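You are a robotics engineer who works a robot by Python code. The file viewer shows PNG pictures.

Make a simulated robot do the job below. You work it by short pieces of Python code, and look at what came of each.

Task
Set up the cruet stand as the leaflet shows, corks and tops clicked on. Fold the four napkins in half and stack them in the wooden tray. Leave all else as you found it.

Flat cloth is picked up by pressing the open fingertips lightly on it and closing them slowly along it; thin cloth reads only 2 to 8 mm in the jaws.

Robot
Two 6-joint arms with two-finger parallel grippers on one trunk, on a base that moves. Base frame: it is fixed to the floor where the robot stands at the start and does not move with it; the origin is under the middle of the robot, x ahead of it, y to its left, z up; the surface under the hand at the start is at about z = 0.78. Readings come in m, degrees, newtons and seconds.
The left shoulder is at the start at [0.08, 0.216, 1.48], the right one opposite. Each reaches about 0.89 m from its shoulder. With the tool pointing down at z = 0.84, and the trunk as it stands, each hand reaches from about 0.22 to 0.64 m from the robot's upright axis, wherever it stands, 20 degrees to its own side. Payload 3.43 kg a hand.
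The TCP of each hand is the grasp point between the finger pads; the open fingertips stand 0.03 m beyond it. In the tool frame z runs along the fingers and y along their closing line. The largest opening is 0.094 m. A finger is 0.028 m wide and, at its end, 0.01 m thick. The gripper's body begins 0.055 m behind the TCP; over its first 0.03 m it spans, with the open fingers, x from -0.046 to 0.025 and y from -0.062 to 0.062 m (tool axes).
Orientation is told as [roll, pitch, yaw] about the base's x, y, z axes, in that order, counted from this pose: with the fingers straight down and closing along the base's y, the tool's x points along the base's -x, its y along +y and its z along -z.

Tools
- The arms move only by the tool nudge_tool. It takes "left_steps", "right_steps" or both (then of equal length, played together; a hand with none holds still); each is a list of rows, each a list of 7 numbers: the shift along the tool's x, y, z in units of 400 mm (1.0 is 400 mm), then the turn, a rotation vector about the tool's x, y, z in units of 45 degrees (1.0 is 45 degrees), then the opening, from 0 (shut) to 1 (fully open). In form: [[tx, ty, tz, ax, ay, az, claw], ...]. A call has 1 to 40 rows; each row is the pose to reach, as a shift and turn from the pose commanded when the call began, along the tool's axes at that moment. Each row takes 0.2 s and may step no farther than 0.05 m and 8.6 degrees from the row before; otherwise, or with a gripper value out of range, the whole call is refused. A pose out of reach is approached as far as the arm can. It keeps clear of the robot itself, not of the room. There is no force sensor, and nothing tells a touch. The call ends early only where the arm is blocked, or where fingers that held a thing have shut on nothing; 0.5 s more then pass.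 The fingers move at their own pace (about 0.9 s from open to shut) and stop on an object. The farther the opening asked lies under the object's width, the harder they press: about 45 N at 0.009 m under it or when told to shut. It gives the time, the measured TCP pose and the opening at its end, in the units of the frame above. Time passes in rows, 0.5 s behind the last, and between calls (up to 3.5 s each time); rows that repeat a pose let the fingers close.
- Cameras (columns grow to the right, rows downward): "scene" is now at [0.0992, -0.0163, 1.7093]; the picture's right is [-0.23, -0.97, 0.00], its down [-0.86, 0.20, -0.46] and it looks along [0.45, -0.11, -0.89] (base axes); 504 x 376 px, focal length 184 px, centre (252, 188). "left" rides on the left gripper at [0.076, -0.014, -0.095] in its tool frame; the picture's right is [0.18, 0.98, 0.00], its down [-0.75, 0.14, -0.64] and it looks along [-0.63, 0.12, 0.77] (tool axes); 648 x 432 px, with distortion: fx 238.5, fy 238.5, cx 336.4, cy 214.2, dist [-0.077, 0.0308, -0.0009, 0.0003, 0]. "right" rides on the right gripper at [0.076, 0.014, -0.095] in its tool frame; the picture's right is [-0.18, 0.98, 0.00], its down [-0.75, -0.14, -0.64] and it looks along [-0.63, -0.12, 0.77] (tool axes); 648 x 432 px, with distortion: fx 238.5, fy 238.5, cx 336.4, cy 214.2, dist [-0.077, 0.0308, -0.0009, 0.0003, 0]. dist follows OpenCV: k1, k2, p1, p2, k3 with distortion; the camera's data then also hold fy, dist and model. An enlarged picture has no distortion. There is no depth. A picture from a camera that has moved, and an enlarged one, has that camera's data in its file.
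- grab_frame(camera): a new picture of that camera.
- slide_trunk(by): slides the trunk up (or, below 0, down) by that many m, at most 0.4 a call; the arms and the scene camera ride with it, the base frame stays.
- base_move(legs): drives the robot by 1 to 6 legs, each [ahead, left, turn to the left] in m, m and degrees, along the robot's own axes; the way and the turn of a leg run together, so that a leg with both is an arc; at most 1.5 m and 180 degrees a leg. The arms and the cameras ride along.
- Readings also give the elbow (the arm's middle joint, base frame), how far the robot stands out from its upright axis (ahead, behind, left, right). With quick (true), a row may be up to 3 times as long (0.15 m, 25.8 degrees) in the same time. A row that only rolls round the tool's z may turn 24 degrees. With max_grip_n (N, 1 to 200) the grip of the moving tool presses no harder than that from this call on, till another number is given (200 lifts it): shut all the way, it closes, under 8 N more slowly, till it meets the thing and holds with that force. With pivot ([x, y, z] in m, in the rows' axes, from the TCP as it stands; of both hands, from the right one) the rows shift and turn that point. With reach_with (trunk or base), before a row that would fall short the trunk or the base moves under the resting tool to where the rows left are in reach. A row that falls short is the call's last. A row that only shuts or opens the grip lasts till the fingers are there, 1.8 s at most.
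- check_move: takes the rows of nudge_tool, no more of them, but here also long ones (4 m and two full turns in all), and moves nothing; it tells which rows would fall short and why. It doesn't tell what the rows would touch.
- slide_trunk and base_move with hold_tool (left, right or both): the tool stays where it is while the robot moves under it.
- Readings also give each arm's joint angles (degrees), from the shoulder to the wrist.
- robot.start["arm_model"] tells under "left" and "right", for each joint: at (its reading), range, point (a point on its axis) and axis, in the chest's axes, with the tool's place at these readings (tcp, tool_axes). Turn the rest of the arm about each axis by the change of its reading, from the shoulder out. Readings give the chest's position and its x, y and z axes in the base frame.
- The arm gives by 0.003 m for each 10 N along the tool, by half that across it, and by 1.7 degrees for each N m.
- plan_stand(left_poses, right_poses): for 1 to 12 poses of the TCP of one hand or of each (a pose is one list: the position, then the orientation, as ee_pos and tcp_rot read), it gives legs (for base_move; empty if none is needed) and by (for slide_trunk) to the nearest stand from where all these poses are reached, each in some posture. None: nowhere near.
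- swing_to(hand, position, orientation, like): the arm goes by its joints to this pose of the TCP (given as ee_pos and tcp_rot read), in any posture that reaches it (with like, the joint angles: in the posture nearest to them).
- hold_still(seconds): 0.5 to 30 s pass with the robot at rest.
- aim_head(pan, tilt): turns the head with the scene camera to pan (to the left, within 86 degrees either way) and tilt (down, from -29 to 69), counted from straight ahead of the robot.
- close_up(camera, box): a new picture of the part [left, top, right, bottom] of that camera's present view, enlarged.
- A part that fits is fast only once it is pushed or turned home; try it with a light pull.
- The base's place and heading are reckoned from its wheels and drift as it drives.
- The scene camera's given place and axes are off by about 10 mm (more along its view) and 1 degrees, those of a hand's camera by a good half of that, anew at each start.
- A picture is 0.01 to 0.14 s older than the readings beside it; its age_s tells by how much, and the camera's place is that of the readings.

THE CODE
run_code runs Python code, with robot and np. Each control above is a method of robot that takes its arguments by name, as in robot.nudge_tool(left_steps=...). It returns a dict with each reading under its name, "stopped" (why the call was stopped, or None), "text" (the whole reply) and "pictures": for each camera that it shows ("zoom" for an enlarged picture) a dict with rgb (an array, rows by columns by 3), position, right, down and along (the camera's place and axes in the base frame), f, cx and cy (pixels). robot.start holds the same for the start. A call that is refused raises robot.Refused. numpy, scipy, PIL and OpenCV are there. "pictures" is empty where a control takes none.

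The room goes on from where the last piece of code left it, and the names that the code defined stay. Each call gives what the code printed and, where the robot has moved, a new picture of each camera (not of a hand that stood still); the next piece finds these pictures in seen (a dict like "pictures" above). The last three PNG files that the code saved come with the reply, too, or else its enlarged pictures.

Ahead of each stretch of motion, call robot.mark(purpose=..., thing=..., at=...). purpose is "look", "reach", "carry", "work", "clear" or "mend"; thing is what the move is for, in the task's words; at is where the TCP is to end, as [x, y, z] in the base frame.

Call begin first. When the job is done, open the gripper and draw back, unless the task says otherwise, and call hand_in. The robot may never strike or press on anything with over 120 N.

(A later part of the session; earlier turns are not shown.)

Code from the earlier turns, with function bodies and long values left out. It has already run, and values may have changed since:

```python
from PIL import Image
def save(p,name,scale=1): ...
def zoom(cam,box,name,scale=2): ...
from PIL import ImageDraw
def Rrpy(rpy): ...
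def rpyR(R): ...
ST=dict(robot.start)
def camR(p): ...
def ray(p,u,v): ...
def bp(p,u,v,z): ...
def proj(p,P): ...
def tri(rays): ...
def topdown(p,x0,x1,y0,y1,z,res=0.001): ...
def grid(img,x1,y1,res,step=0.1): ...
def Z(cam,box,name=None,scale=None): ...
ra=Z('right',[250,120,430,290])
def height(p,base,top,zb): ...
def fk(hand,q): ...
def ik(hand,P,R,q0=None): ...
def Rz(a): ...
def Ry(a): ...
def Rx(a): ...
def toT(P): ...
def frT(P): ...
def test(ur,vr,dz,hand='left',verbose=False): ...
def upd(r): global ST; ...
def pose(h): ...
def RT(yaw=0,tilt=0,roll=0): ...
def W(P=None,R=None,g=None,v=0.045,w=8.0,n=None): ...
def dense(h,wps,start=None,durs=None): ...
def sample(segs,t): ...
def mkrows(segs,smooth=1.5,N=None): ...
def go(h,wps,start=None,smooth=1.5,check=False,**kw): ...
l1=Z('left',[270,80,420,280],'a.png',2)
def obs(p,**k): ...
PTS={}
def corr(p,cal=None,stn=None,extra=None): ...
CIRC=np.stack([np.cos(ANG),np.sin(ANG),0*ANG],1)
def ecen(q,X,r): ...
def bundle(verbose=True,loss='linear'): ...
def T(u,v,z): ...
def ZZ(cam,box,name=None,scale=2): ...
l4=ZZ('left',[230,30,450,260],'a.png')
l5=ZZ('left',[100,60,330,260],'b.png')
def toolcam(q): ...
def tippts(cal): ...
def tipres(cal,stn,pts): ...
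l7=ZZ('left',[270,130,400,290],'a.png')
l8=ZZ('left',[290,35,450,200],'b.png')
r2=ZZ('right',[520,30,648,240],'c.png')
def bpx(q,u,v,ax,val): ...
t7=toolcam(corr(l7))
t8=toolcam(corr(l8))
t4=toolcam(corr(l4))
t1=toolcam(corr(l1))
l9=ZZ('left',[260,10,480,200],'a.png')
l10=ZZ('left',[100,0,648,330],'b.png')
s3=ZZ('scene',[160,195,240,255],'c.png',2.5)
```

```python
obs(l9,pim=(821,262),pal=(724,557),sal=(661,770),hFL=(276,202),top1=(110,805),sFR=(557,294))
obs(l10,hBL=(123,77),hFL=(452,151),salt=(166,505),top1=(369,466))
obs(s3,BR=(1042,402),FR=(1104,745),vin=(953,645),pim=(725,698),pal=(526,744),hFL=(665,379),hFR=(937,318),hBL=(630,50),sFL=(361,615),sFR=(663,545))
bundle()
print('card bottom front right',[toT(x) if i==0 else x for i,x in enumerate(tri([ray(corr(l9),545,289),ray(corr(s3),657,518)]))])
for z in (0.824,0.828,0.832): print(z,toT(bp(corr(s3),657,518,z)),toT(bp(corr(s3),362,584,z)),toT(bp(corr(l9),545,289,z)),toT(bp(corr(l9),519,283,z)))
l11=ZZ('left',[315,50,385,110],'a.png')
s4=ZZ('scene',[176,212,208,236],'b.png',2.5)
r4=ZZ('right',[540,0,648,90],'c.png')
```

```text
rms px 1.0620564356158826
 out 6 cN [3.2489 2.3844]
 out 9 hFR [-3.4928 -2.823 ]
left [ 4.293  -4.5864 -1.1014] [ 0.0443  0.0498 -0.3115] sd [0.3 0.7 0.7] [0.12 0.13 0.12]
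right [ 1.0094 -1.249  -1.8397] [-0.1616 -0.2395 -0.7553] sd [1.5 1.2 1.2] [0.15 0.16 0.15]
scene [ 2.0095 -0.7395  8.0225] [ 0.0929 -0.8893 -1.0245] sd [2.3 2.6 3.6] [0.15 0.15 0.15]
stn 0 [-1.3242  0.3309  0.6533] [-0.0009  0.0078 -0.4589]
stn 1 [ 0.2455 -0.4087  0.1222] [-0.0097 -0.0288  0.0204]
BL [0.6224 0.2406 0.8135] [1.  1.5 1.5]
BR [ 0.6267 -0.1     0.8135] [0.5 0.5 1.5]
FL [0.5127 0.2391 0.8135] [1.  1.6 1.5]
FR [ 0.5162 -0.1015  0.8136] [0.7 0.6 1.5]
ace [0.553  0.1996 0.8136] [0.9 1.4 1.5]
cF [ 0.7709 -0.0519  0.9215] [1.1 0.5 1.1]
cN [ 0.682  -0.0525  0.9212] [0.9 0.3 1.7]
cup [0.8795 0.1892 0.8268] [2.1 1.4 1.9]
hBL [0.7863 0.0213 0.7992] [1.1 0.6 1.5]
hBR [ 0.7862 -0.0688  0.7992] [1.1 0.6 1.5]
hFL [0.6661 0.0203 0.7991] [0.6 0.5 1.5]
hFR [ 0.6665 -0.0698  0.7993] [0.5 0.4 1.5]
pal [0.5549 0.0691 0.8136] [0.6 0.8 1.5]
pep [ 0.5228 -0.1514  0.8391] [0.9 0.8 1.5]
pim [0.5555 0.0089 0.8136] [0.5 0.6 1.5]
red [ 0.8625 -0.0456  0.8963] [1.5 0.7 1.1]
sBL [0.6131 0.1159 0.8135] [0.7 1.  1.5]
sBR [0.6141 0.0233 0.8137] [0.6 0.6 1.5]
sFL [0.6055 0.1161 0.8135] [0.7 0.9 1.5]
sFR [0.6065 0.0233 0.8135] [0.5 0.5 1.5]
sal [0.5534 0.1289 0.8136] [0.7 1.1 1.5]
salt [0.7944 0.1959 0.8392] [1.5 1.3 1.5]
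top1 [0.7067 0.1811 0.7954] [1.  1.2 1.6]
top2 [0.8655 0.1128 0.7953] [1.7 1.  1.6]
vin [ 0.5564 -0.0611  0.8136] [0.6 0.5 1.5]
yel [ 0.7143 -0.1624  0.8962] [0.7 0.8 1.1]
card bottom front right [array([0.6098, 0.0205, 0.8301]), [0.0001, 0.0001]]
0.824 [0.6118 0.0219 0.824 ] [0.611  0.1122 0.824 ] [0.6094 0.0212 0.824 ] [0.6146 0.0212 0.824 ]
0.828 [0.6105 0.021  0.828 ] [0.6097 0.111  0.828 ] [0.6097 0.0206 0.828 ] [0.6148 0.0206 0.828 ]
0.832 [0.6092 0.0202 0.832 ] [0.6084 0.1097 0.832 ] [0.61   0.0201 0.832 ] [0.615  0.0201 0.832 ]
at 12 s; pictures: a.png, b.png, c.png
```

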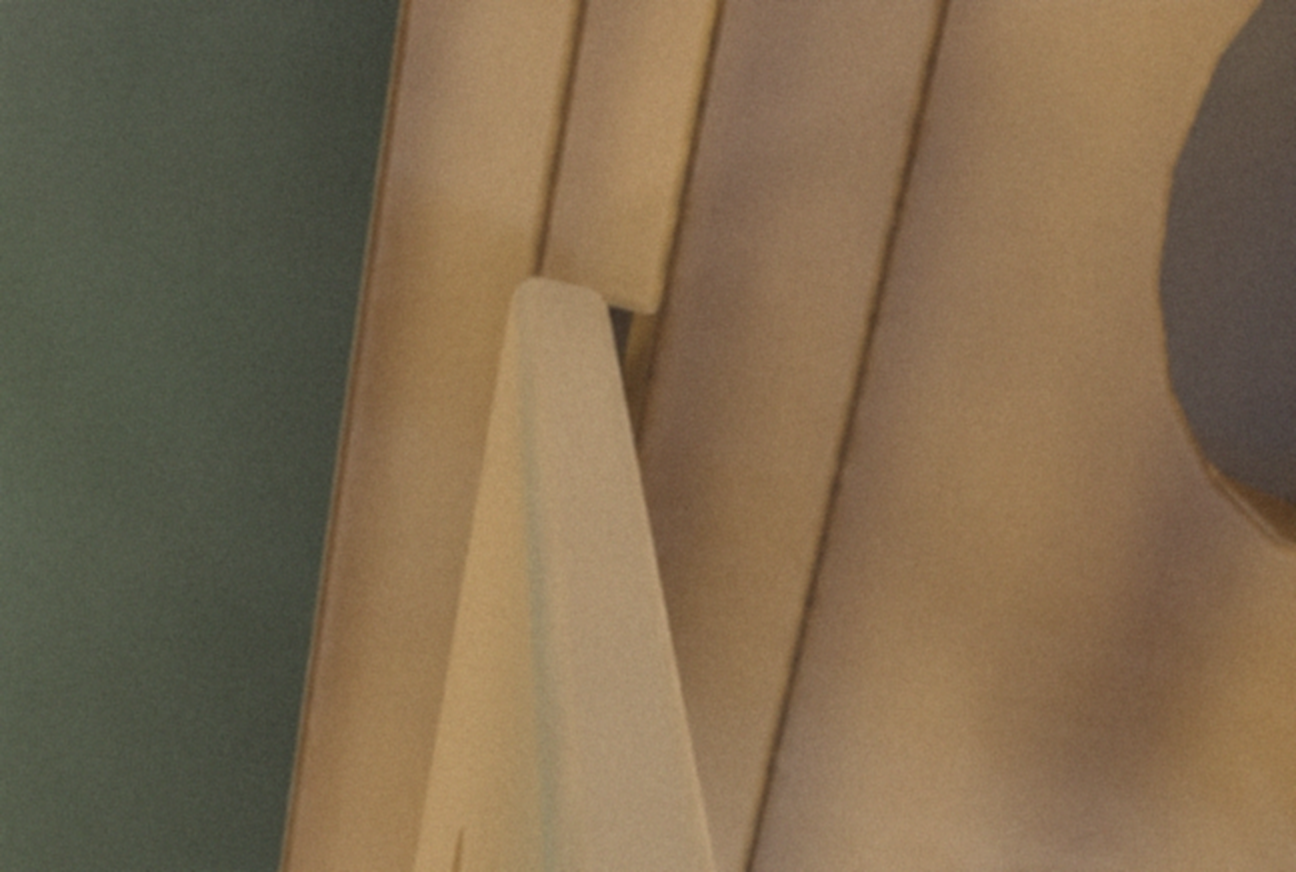

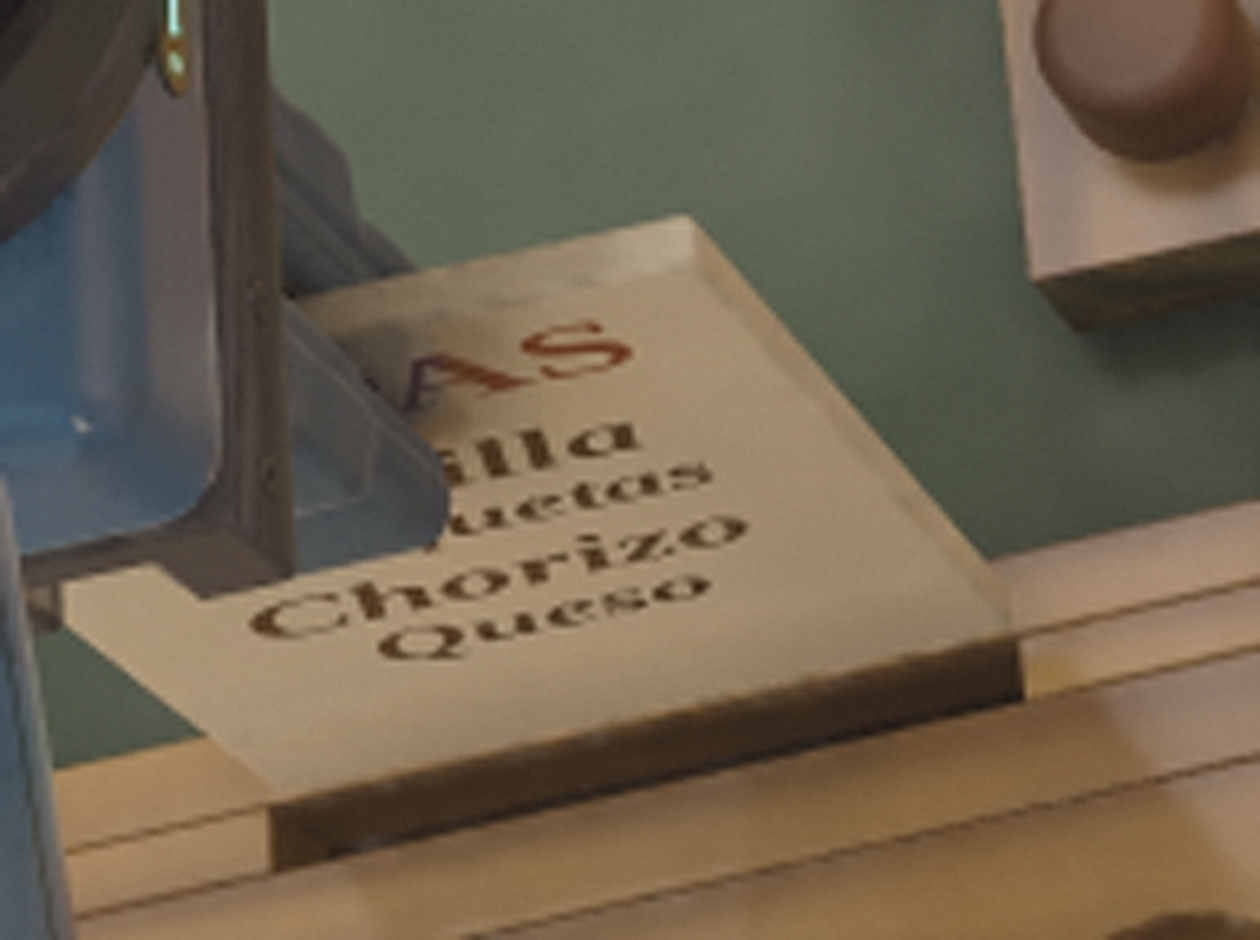

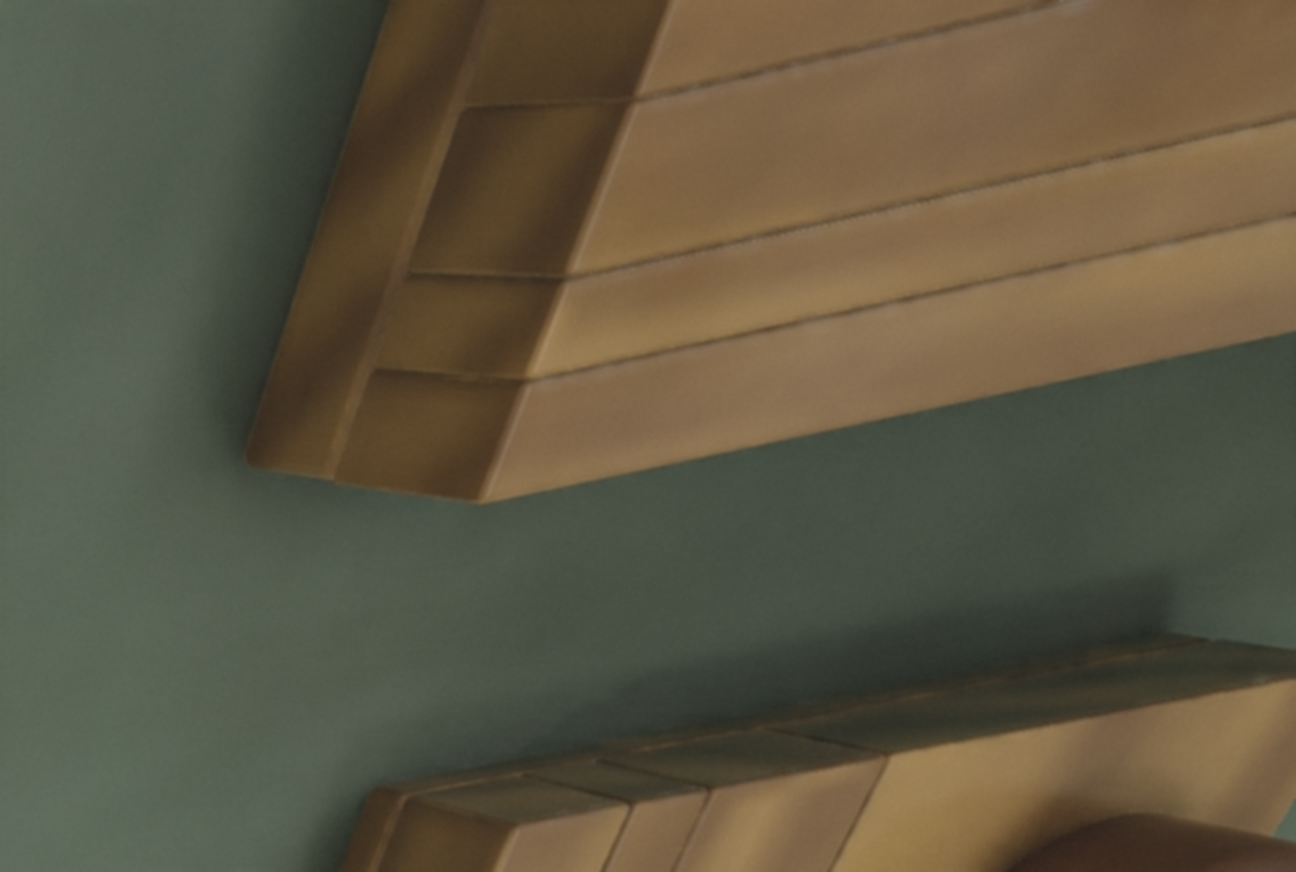

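```python
obs(r4,BR=(483,503))
for uv in [(335,483),(248,464)]:
    o,d=ray(corr(r4),*uv); B=PTS['BR']; t=np.dot(B[:2]-o[:2],d[:2])/np.dot(d[:2],d[:2]); print(toT(o+t*d))
P,R=pose('left')
r=go('left',[W(P+T(-0.0022,0.0042,-0.0115),Rz(0.15)@R,v=0.01)],smooth=0.8)
l12=ZZ('left',[315,50,385,110],'a.png')
s5=ZZ('scene',[176,212,208,236],'b.png',2.5)
```

```text
[ 0.6265 -0.0999  0.7925]
[ 0.6258 -0.0997  0.7776]
left rows 3 T [0.6126 0.0762 0.9566] err [ 0.1734  0.5479 -0.1   ] rot [0.0, -0.1, 76.2] open 0.0097 q [2.3, -6.6, 0.0, 111.5, -0.1, -105.0, 88.7] t 13.2
at 13 s; pictures: scene, left, a.png, b.png
```

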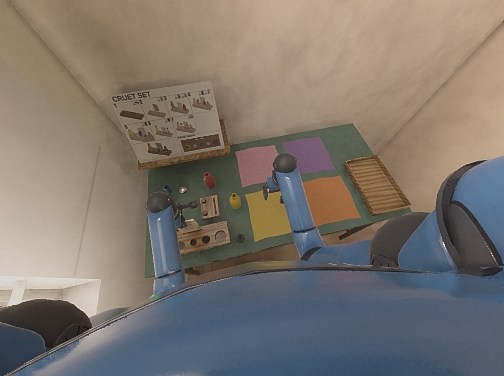

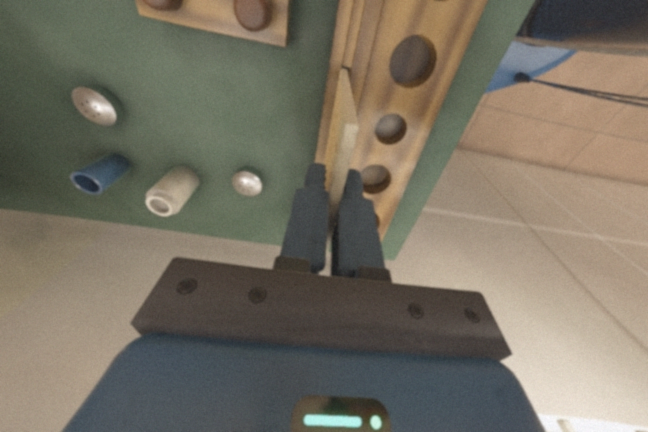

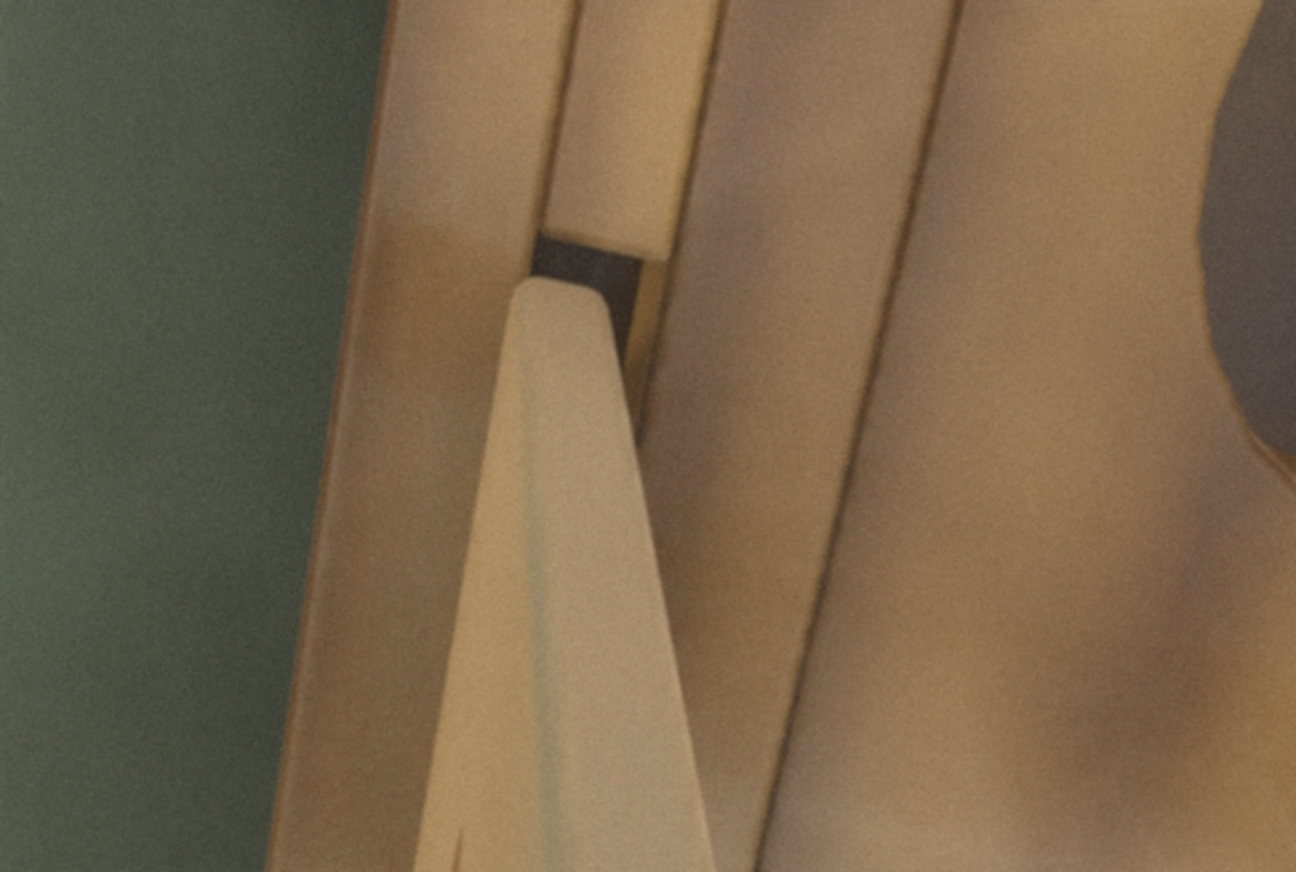

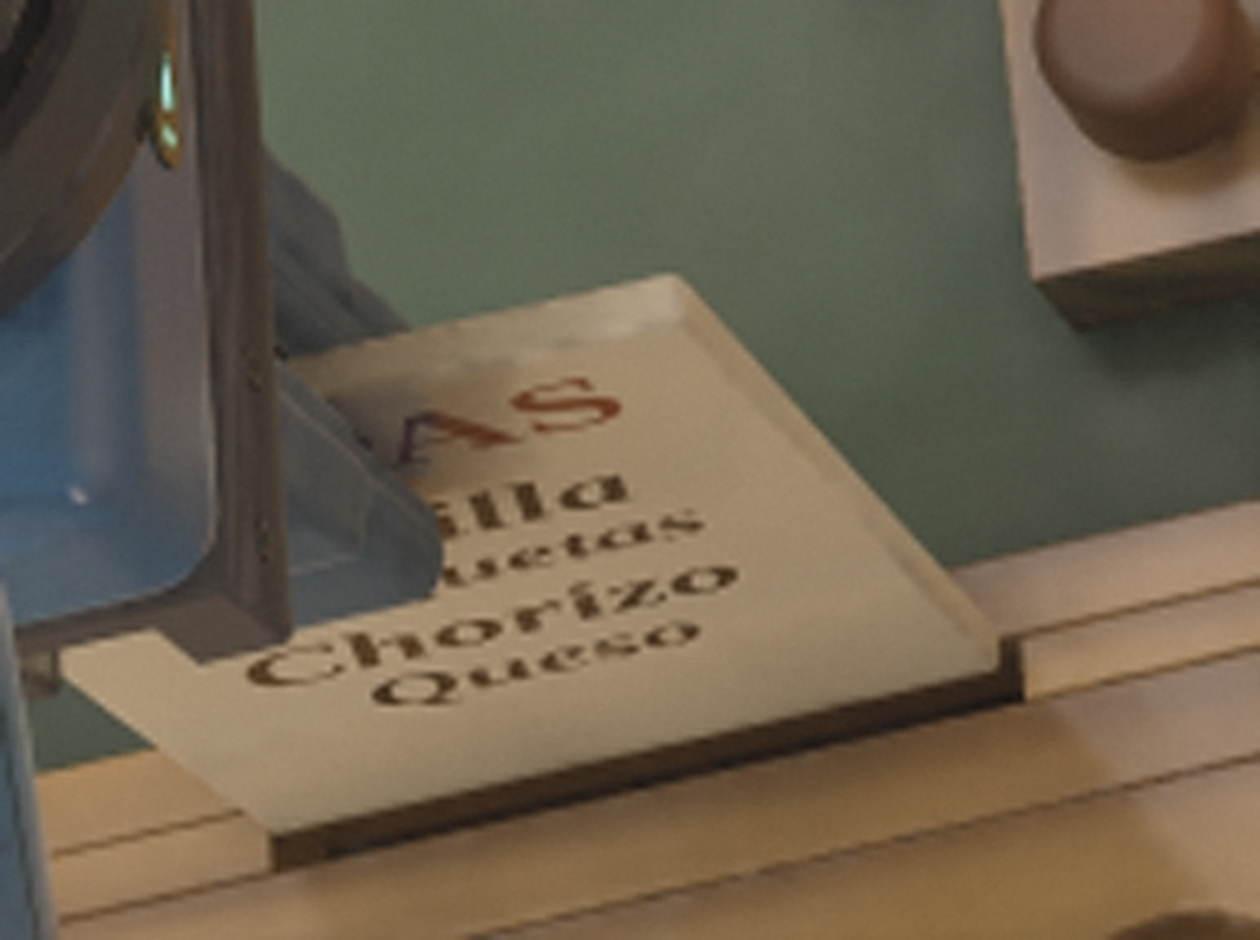

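```python
P,R=pose('left')
r=go('left',[W(P+T(-0.0018,-0.0006,0),n=1.5),W(P+T(-0.0018,-0.0006,-0.012),v=0.004),W(P+T(-0.0018,-0.0006,-0.0235),v=0.008)],smooth=0.6)
l12=ZZ('left',[315,50,385,110],'a.png')
s5=ZZ('scene',[176,212,208,236],'b.png',2.5)
```

```text
left rows 7 T [0.6102 0.0753 0.9329] err [-0.647  -0.3286 -0.2   ] rot [0.0, -0.1, 76.2] open 0.0097 q [2.1, -7.3, 0.0, 108.0, -0.1, -100.7, 88.8] t 15.1
at 15 s; pictures: scene, left, a.png, b.png
```

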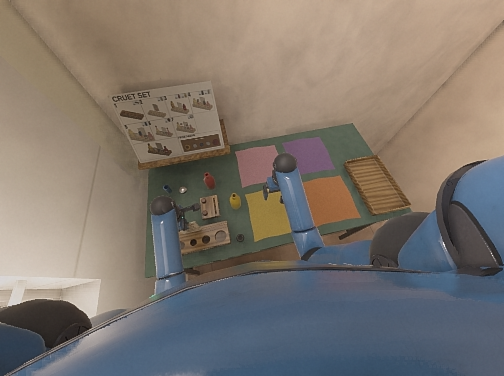

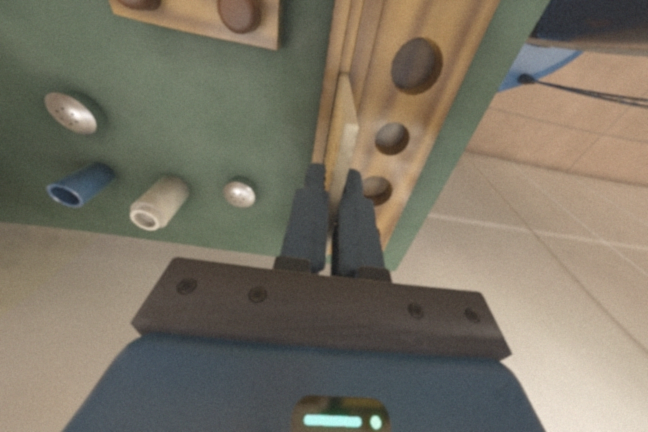

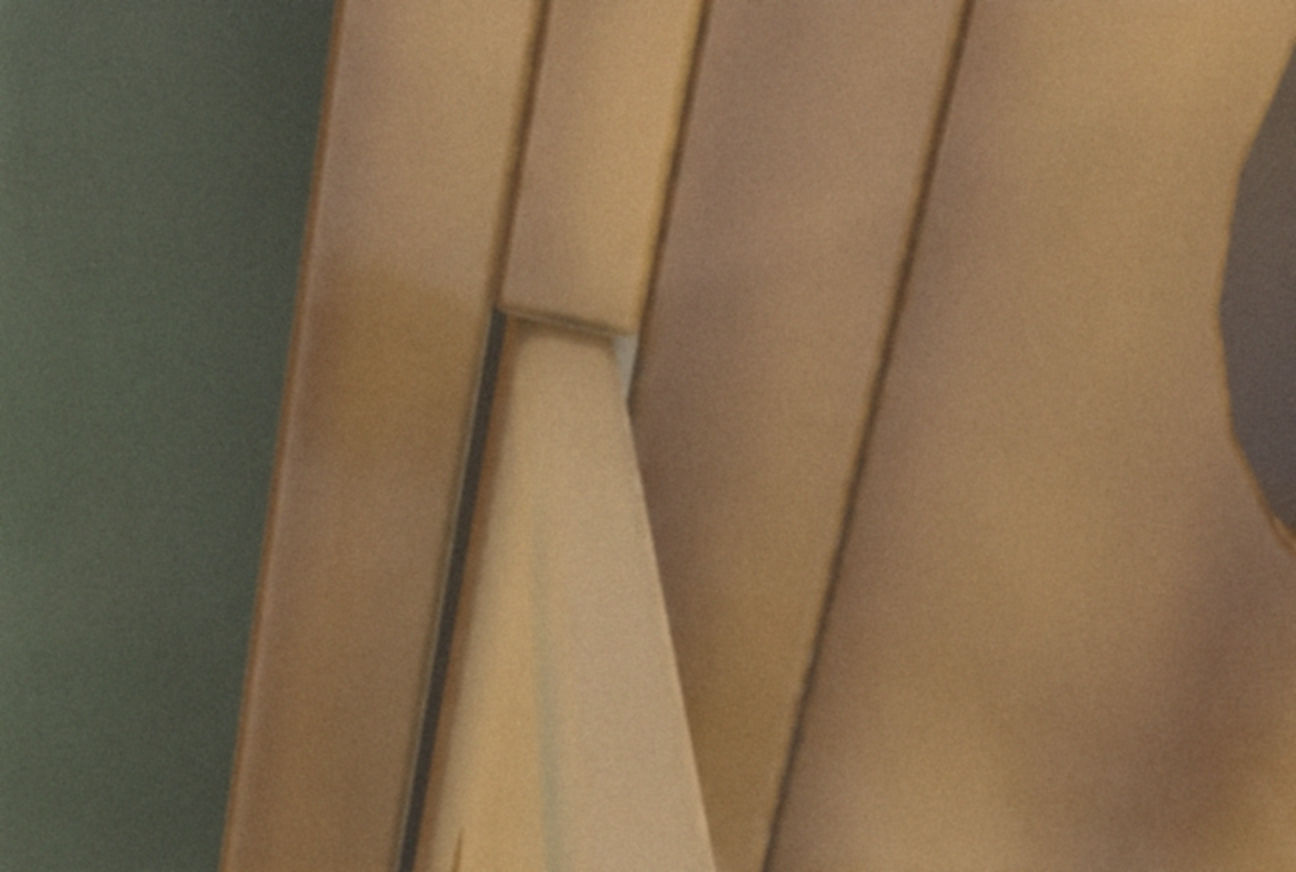

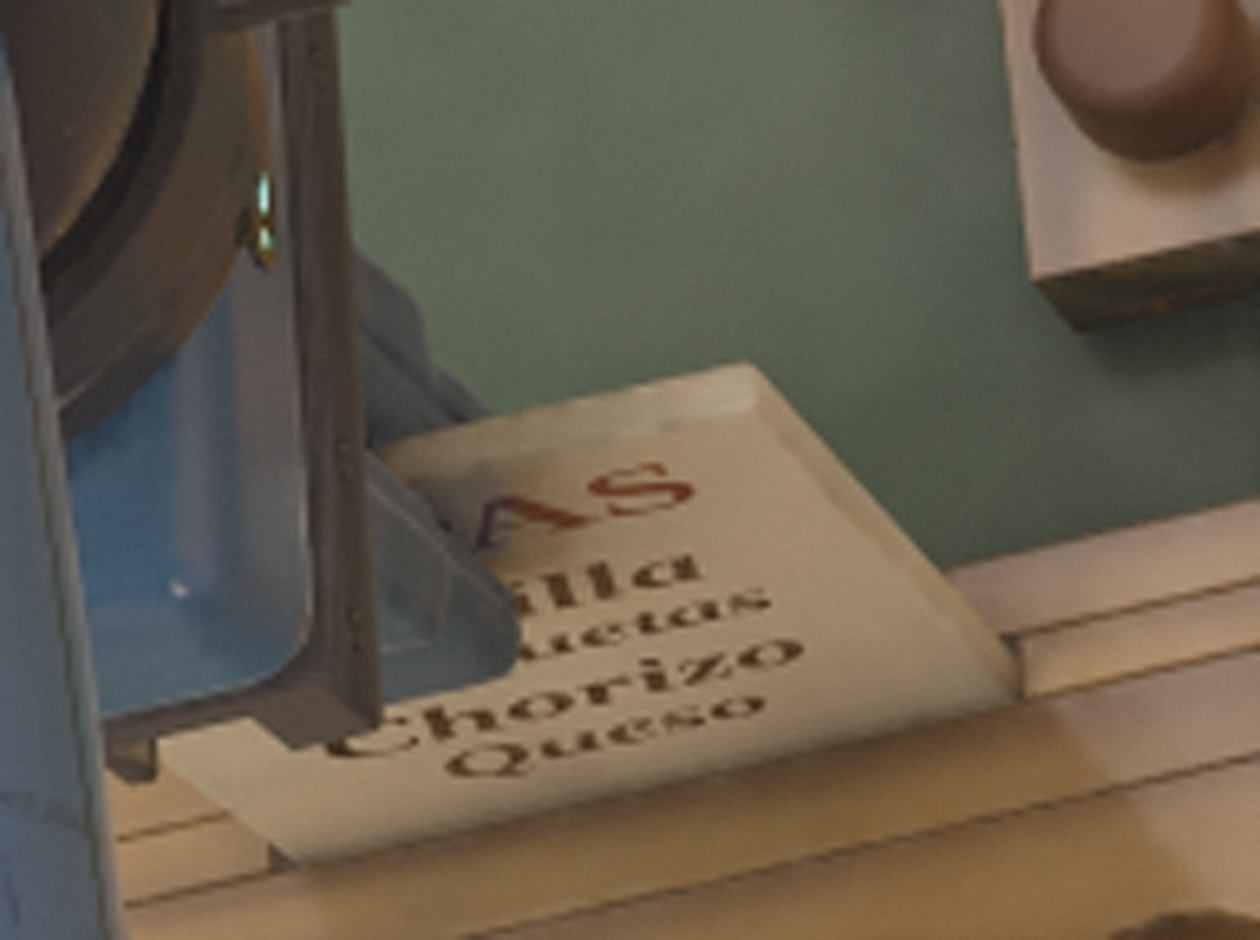

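```python
def ring(C,r,R=None): return np.array(C)+r*(CIRC if R is None else CIRC@R.T)
def overlay(p,curves,name,crop=None,scale=1,col=(0,255,255)):
    q=corr(p); im=Image.fromarray(p['rgb']); 
    if crop is None: crop=(0,0,im.width,im.height)
    im=im.crop(crop); im=im.resize((int(im.width*scale),int(im.height*scale)),Image.LANCZOS); d=ImageDraw.Draw(im)
    for c in curves:
        uv=(proj(q,c)-crop[:2])*scale
        for a in uv: d.ellipse([a[0]-1,a[1]-1,a[0]+1,a[1]+1],fill=col)
    if name: im.save(name)
    return im
def rev(C,prof): return [ring([C[0],C[1],C[2]+dz],r) for dz,r in prof]
def cylhit(p,uv,C,r):
    o,d=ray(corr(p),*uv); a=d[:2]@d[:2]; b=2*d[:2]@(o[:2]-C[:2]); c=(o[:2]-C[:2])@(o[:2]-C[:2])-r*r; D=b*b-4*a*c
    t=(-b-np.sqrt(max(D,0)))/(2*a); X=o+t*d; v=toT(X-C); return round(np.degrees(np.arctan2(v[1],v[0])),1),round(X[2],4),D>0
BOT=[(0,0.0078),(0,0.0135),(-0.022,0.0135),(-0.045,0.026),(-0.118,0.026)]
overlay(r2,rev(PTS['yel'],BOT)+rev(PTS['red'],BOT),'a.png')
overlay(l5,rev(PTS['yel'],BOT),'b.png')
for uv in [(481,457),(505,480),(478,488),(467,520),(475,550)]: print('yel',cylhit(r2,uv,PTS['yel'],0.026))
for uv in [(700,818),(722,845)]: print('red',cylhit(r2,uv,PTS['red'],0.026))
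for uv in [(337,152),(328,180)]: print('pep',cylhit(ra,uv,PTS['pep'],0.0185))
s6=ZZ('scene',[198,168,252,250],'c.png',2.5)
```

```text
yel (np.float64(-121.6), np.float64(0.8176), np.True_)
yel (np.float64(-120.9), np.float64(0.8337), np.True_)
yel (np.float64(-106.4), np.float64(0.8249), np.True_)
yel (np.float64(-82.2), np.float64(0.8238), np.True_)
yel (np.float64(-55.5), np.float64(0.8238), np.True_)
red (np.float64(-58.8), np.float64(0.8153), np.True_)
red (np.float64(-50.7), np.float64(0.8279), np.False_)
pep (np.float64(81.3), np.float64(0.8039), np.True_)
pep (np.float64(88.8), np.float64(0.8289), np.True_)
at 15 s; pictures: a.png, b.png, c.png
```

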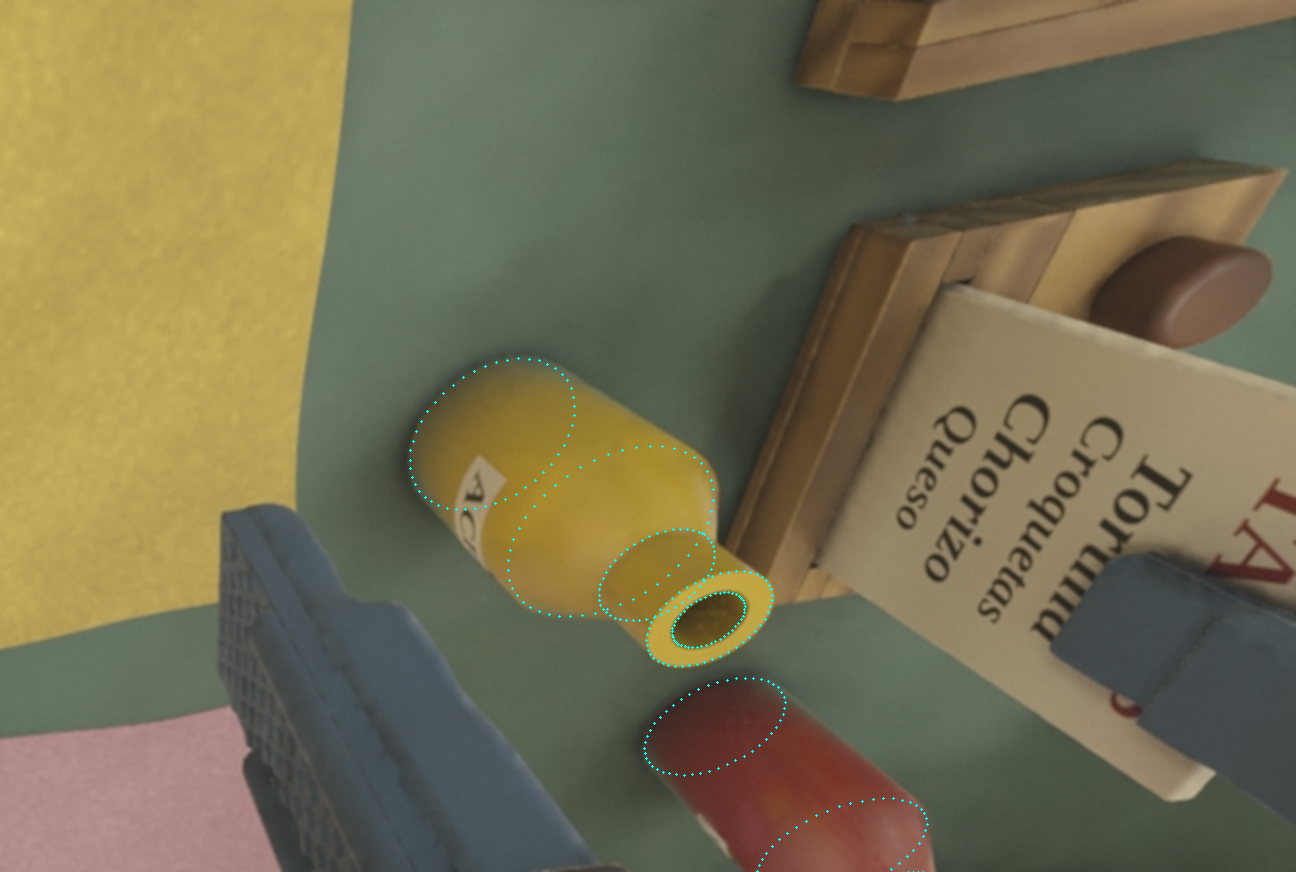

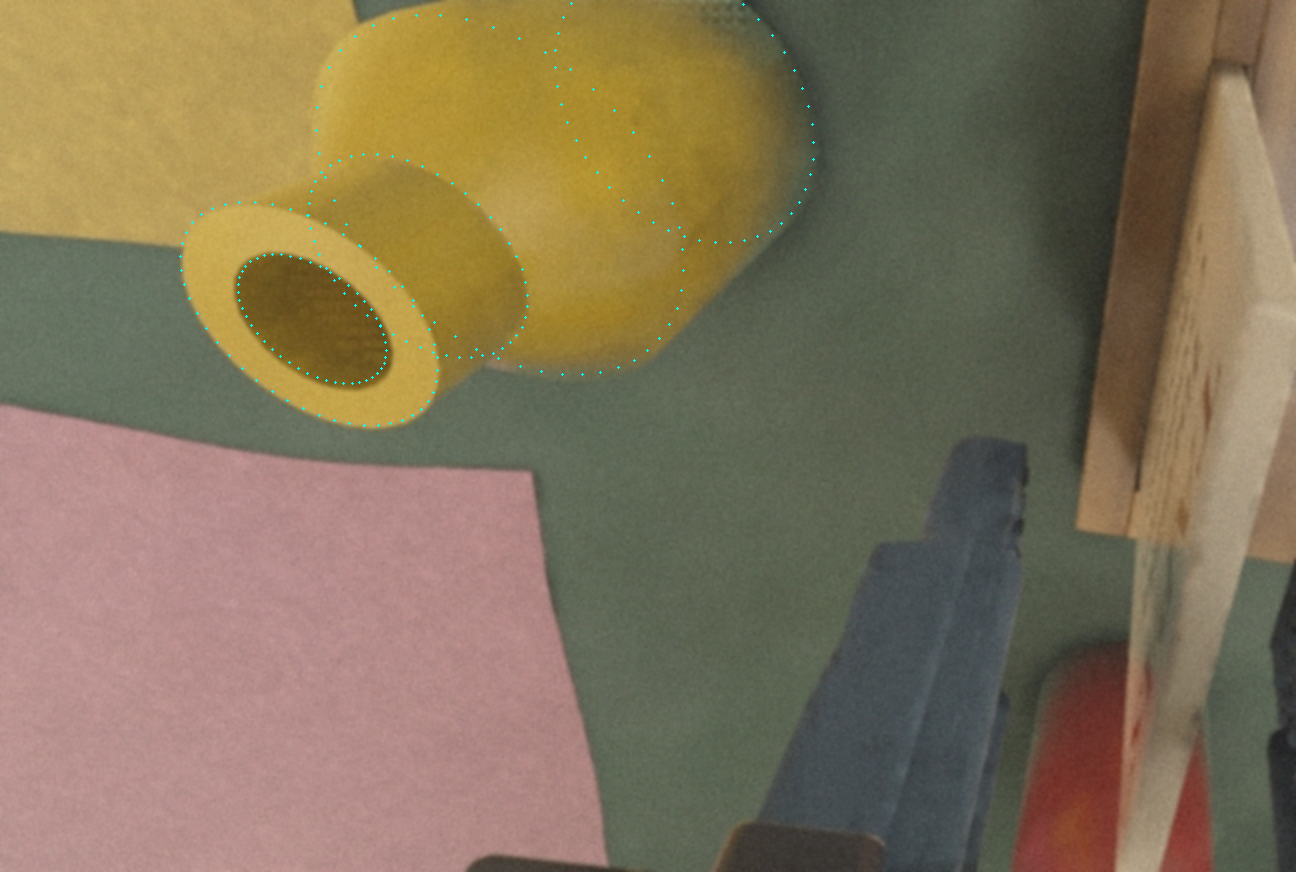

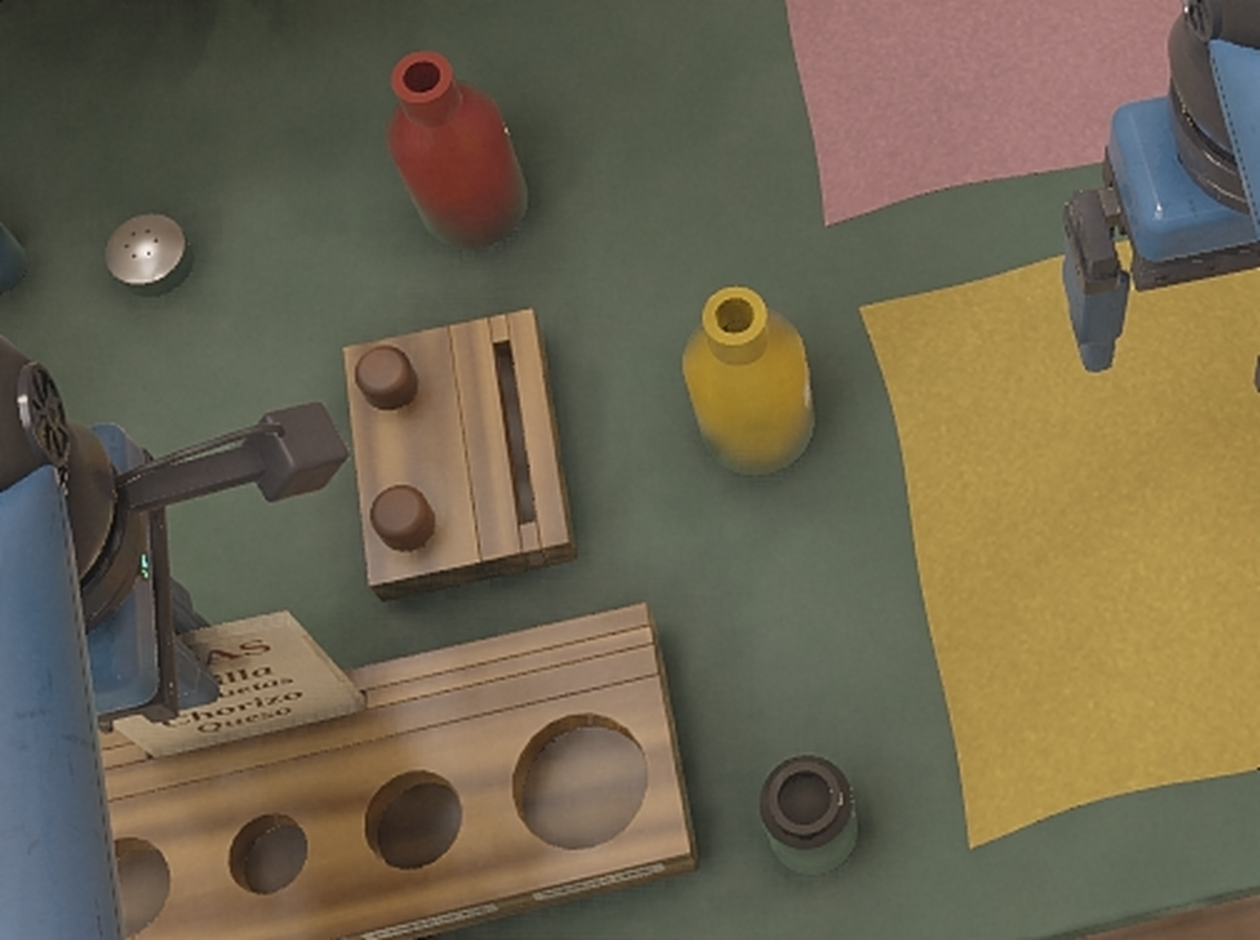

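```python
obs(s6,red=(422,77),yel=(735,315),pep=(806,795),top2=(142,243),hBL=(342,348),hBR=(533,308),hFL=(368,586),hFR=(570,543),BR=(646,603),FR=(691,853),vin=(580,781),pim=(413,820),pal=(268,854))
P,R=pose('left')
r=go('left',[W(P+[0,0,-0.0015],n=1),W(g=0.03,n=1)],smooth=0.01)
Y=PTS['yel']
robot.mark(purpose='reach',thing='yellow oil bottle',at=(Y+[0,0,0.009]).tolist())
P,R=pose('left')
r=go('left',[W(P+[0,0,0.052],g=0.035,v=0.035),W([Y[0],Y[1],0.975],RT(95),g=0.052),W(Y+[0,0,0.009],v=0.03)])
l13=ZZ('left',[250,80,430,260],'a.png')
l14=ZZ('left',[400,60,648,300],'b.png')
l15=ZZ('left',[60,60,330,300],'c.png')
```

```text
left rows 3 T [0.6108 0.0754 0.9324] err [0.5817 0.1472 1.    ] rot [0.0, -0.1, 76.2] open 0.0296 q [2.1, -7.3, 0.0, 107.8, -0.1, -100.6, 88.8] t 15.9
left rows 12 T [ 0.7148 -0.1624  0.9051] err [ 0.4927 -0.0648 -0.1043] rot [0.3, 0.0, 80.9] open 0.0526 q [-28.3, 19.6, 0.0, 69.8, 0.2, -89.6, 124.0] t 18.8
at 19 s; pictures: scene, left, a.png, b.png, c.png
```

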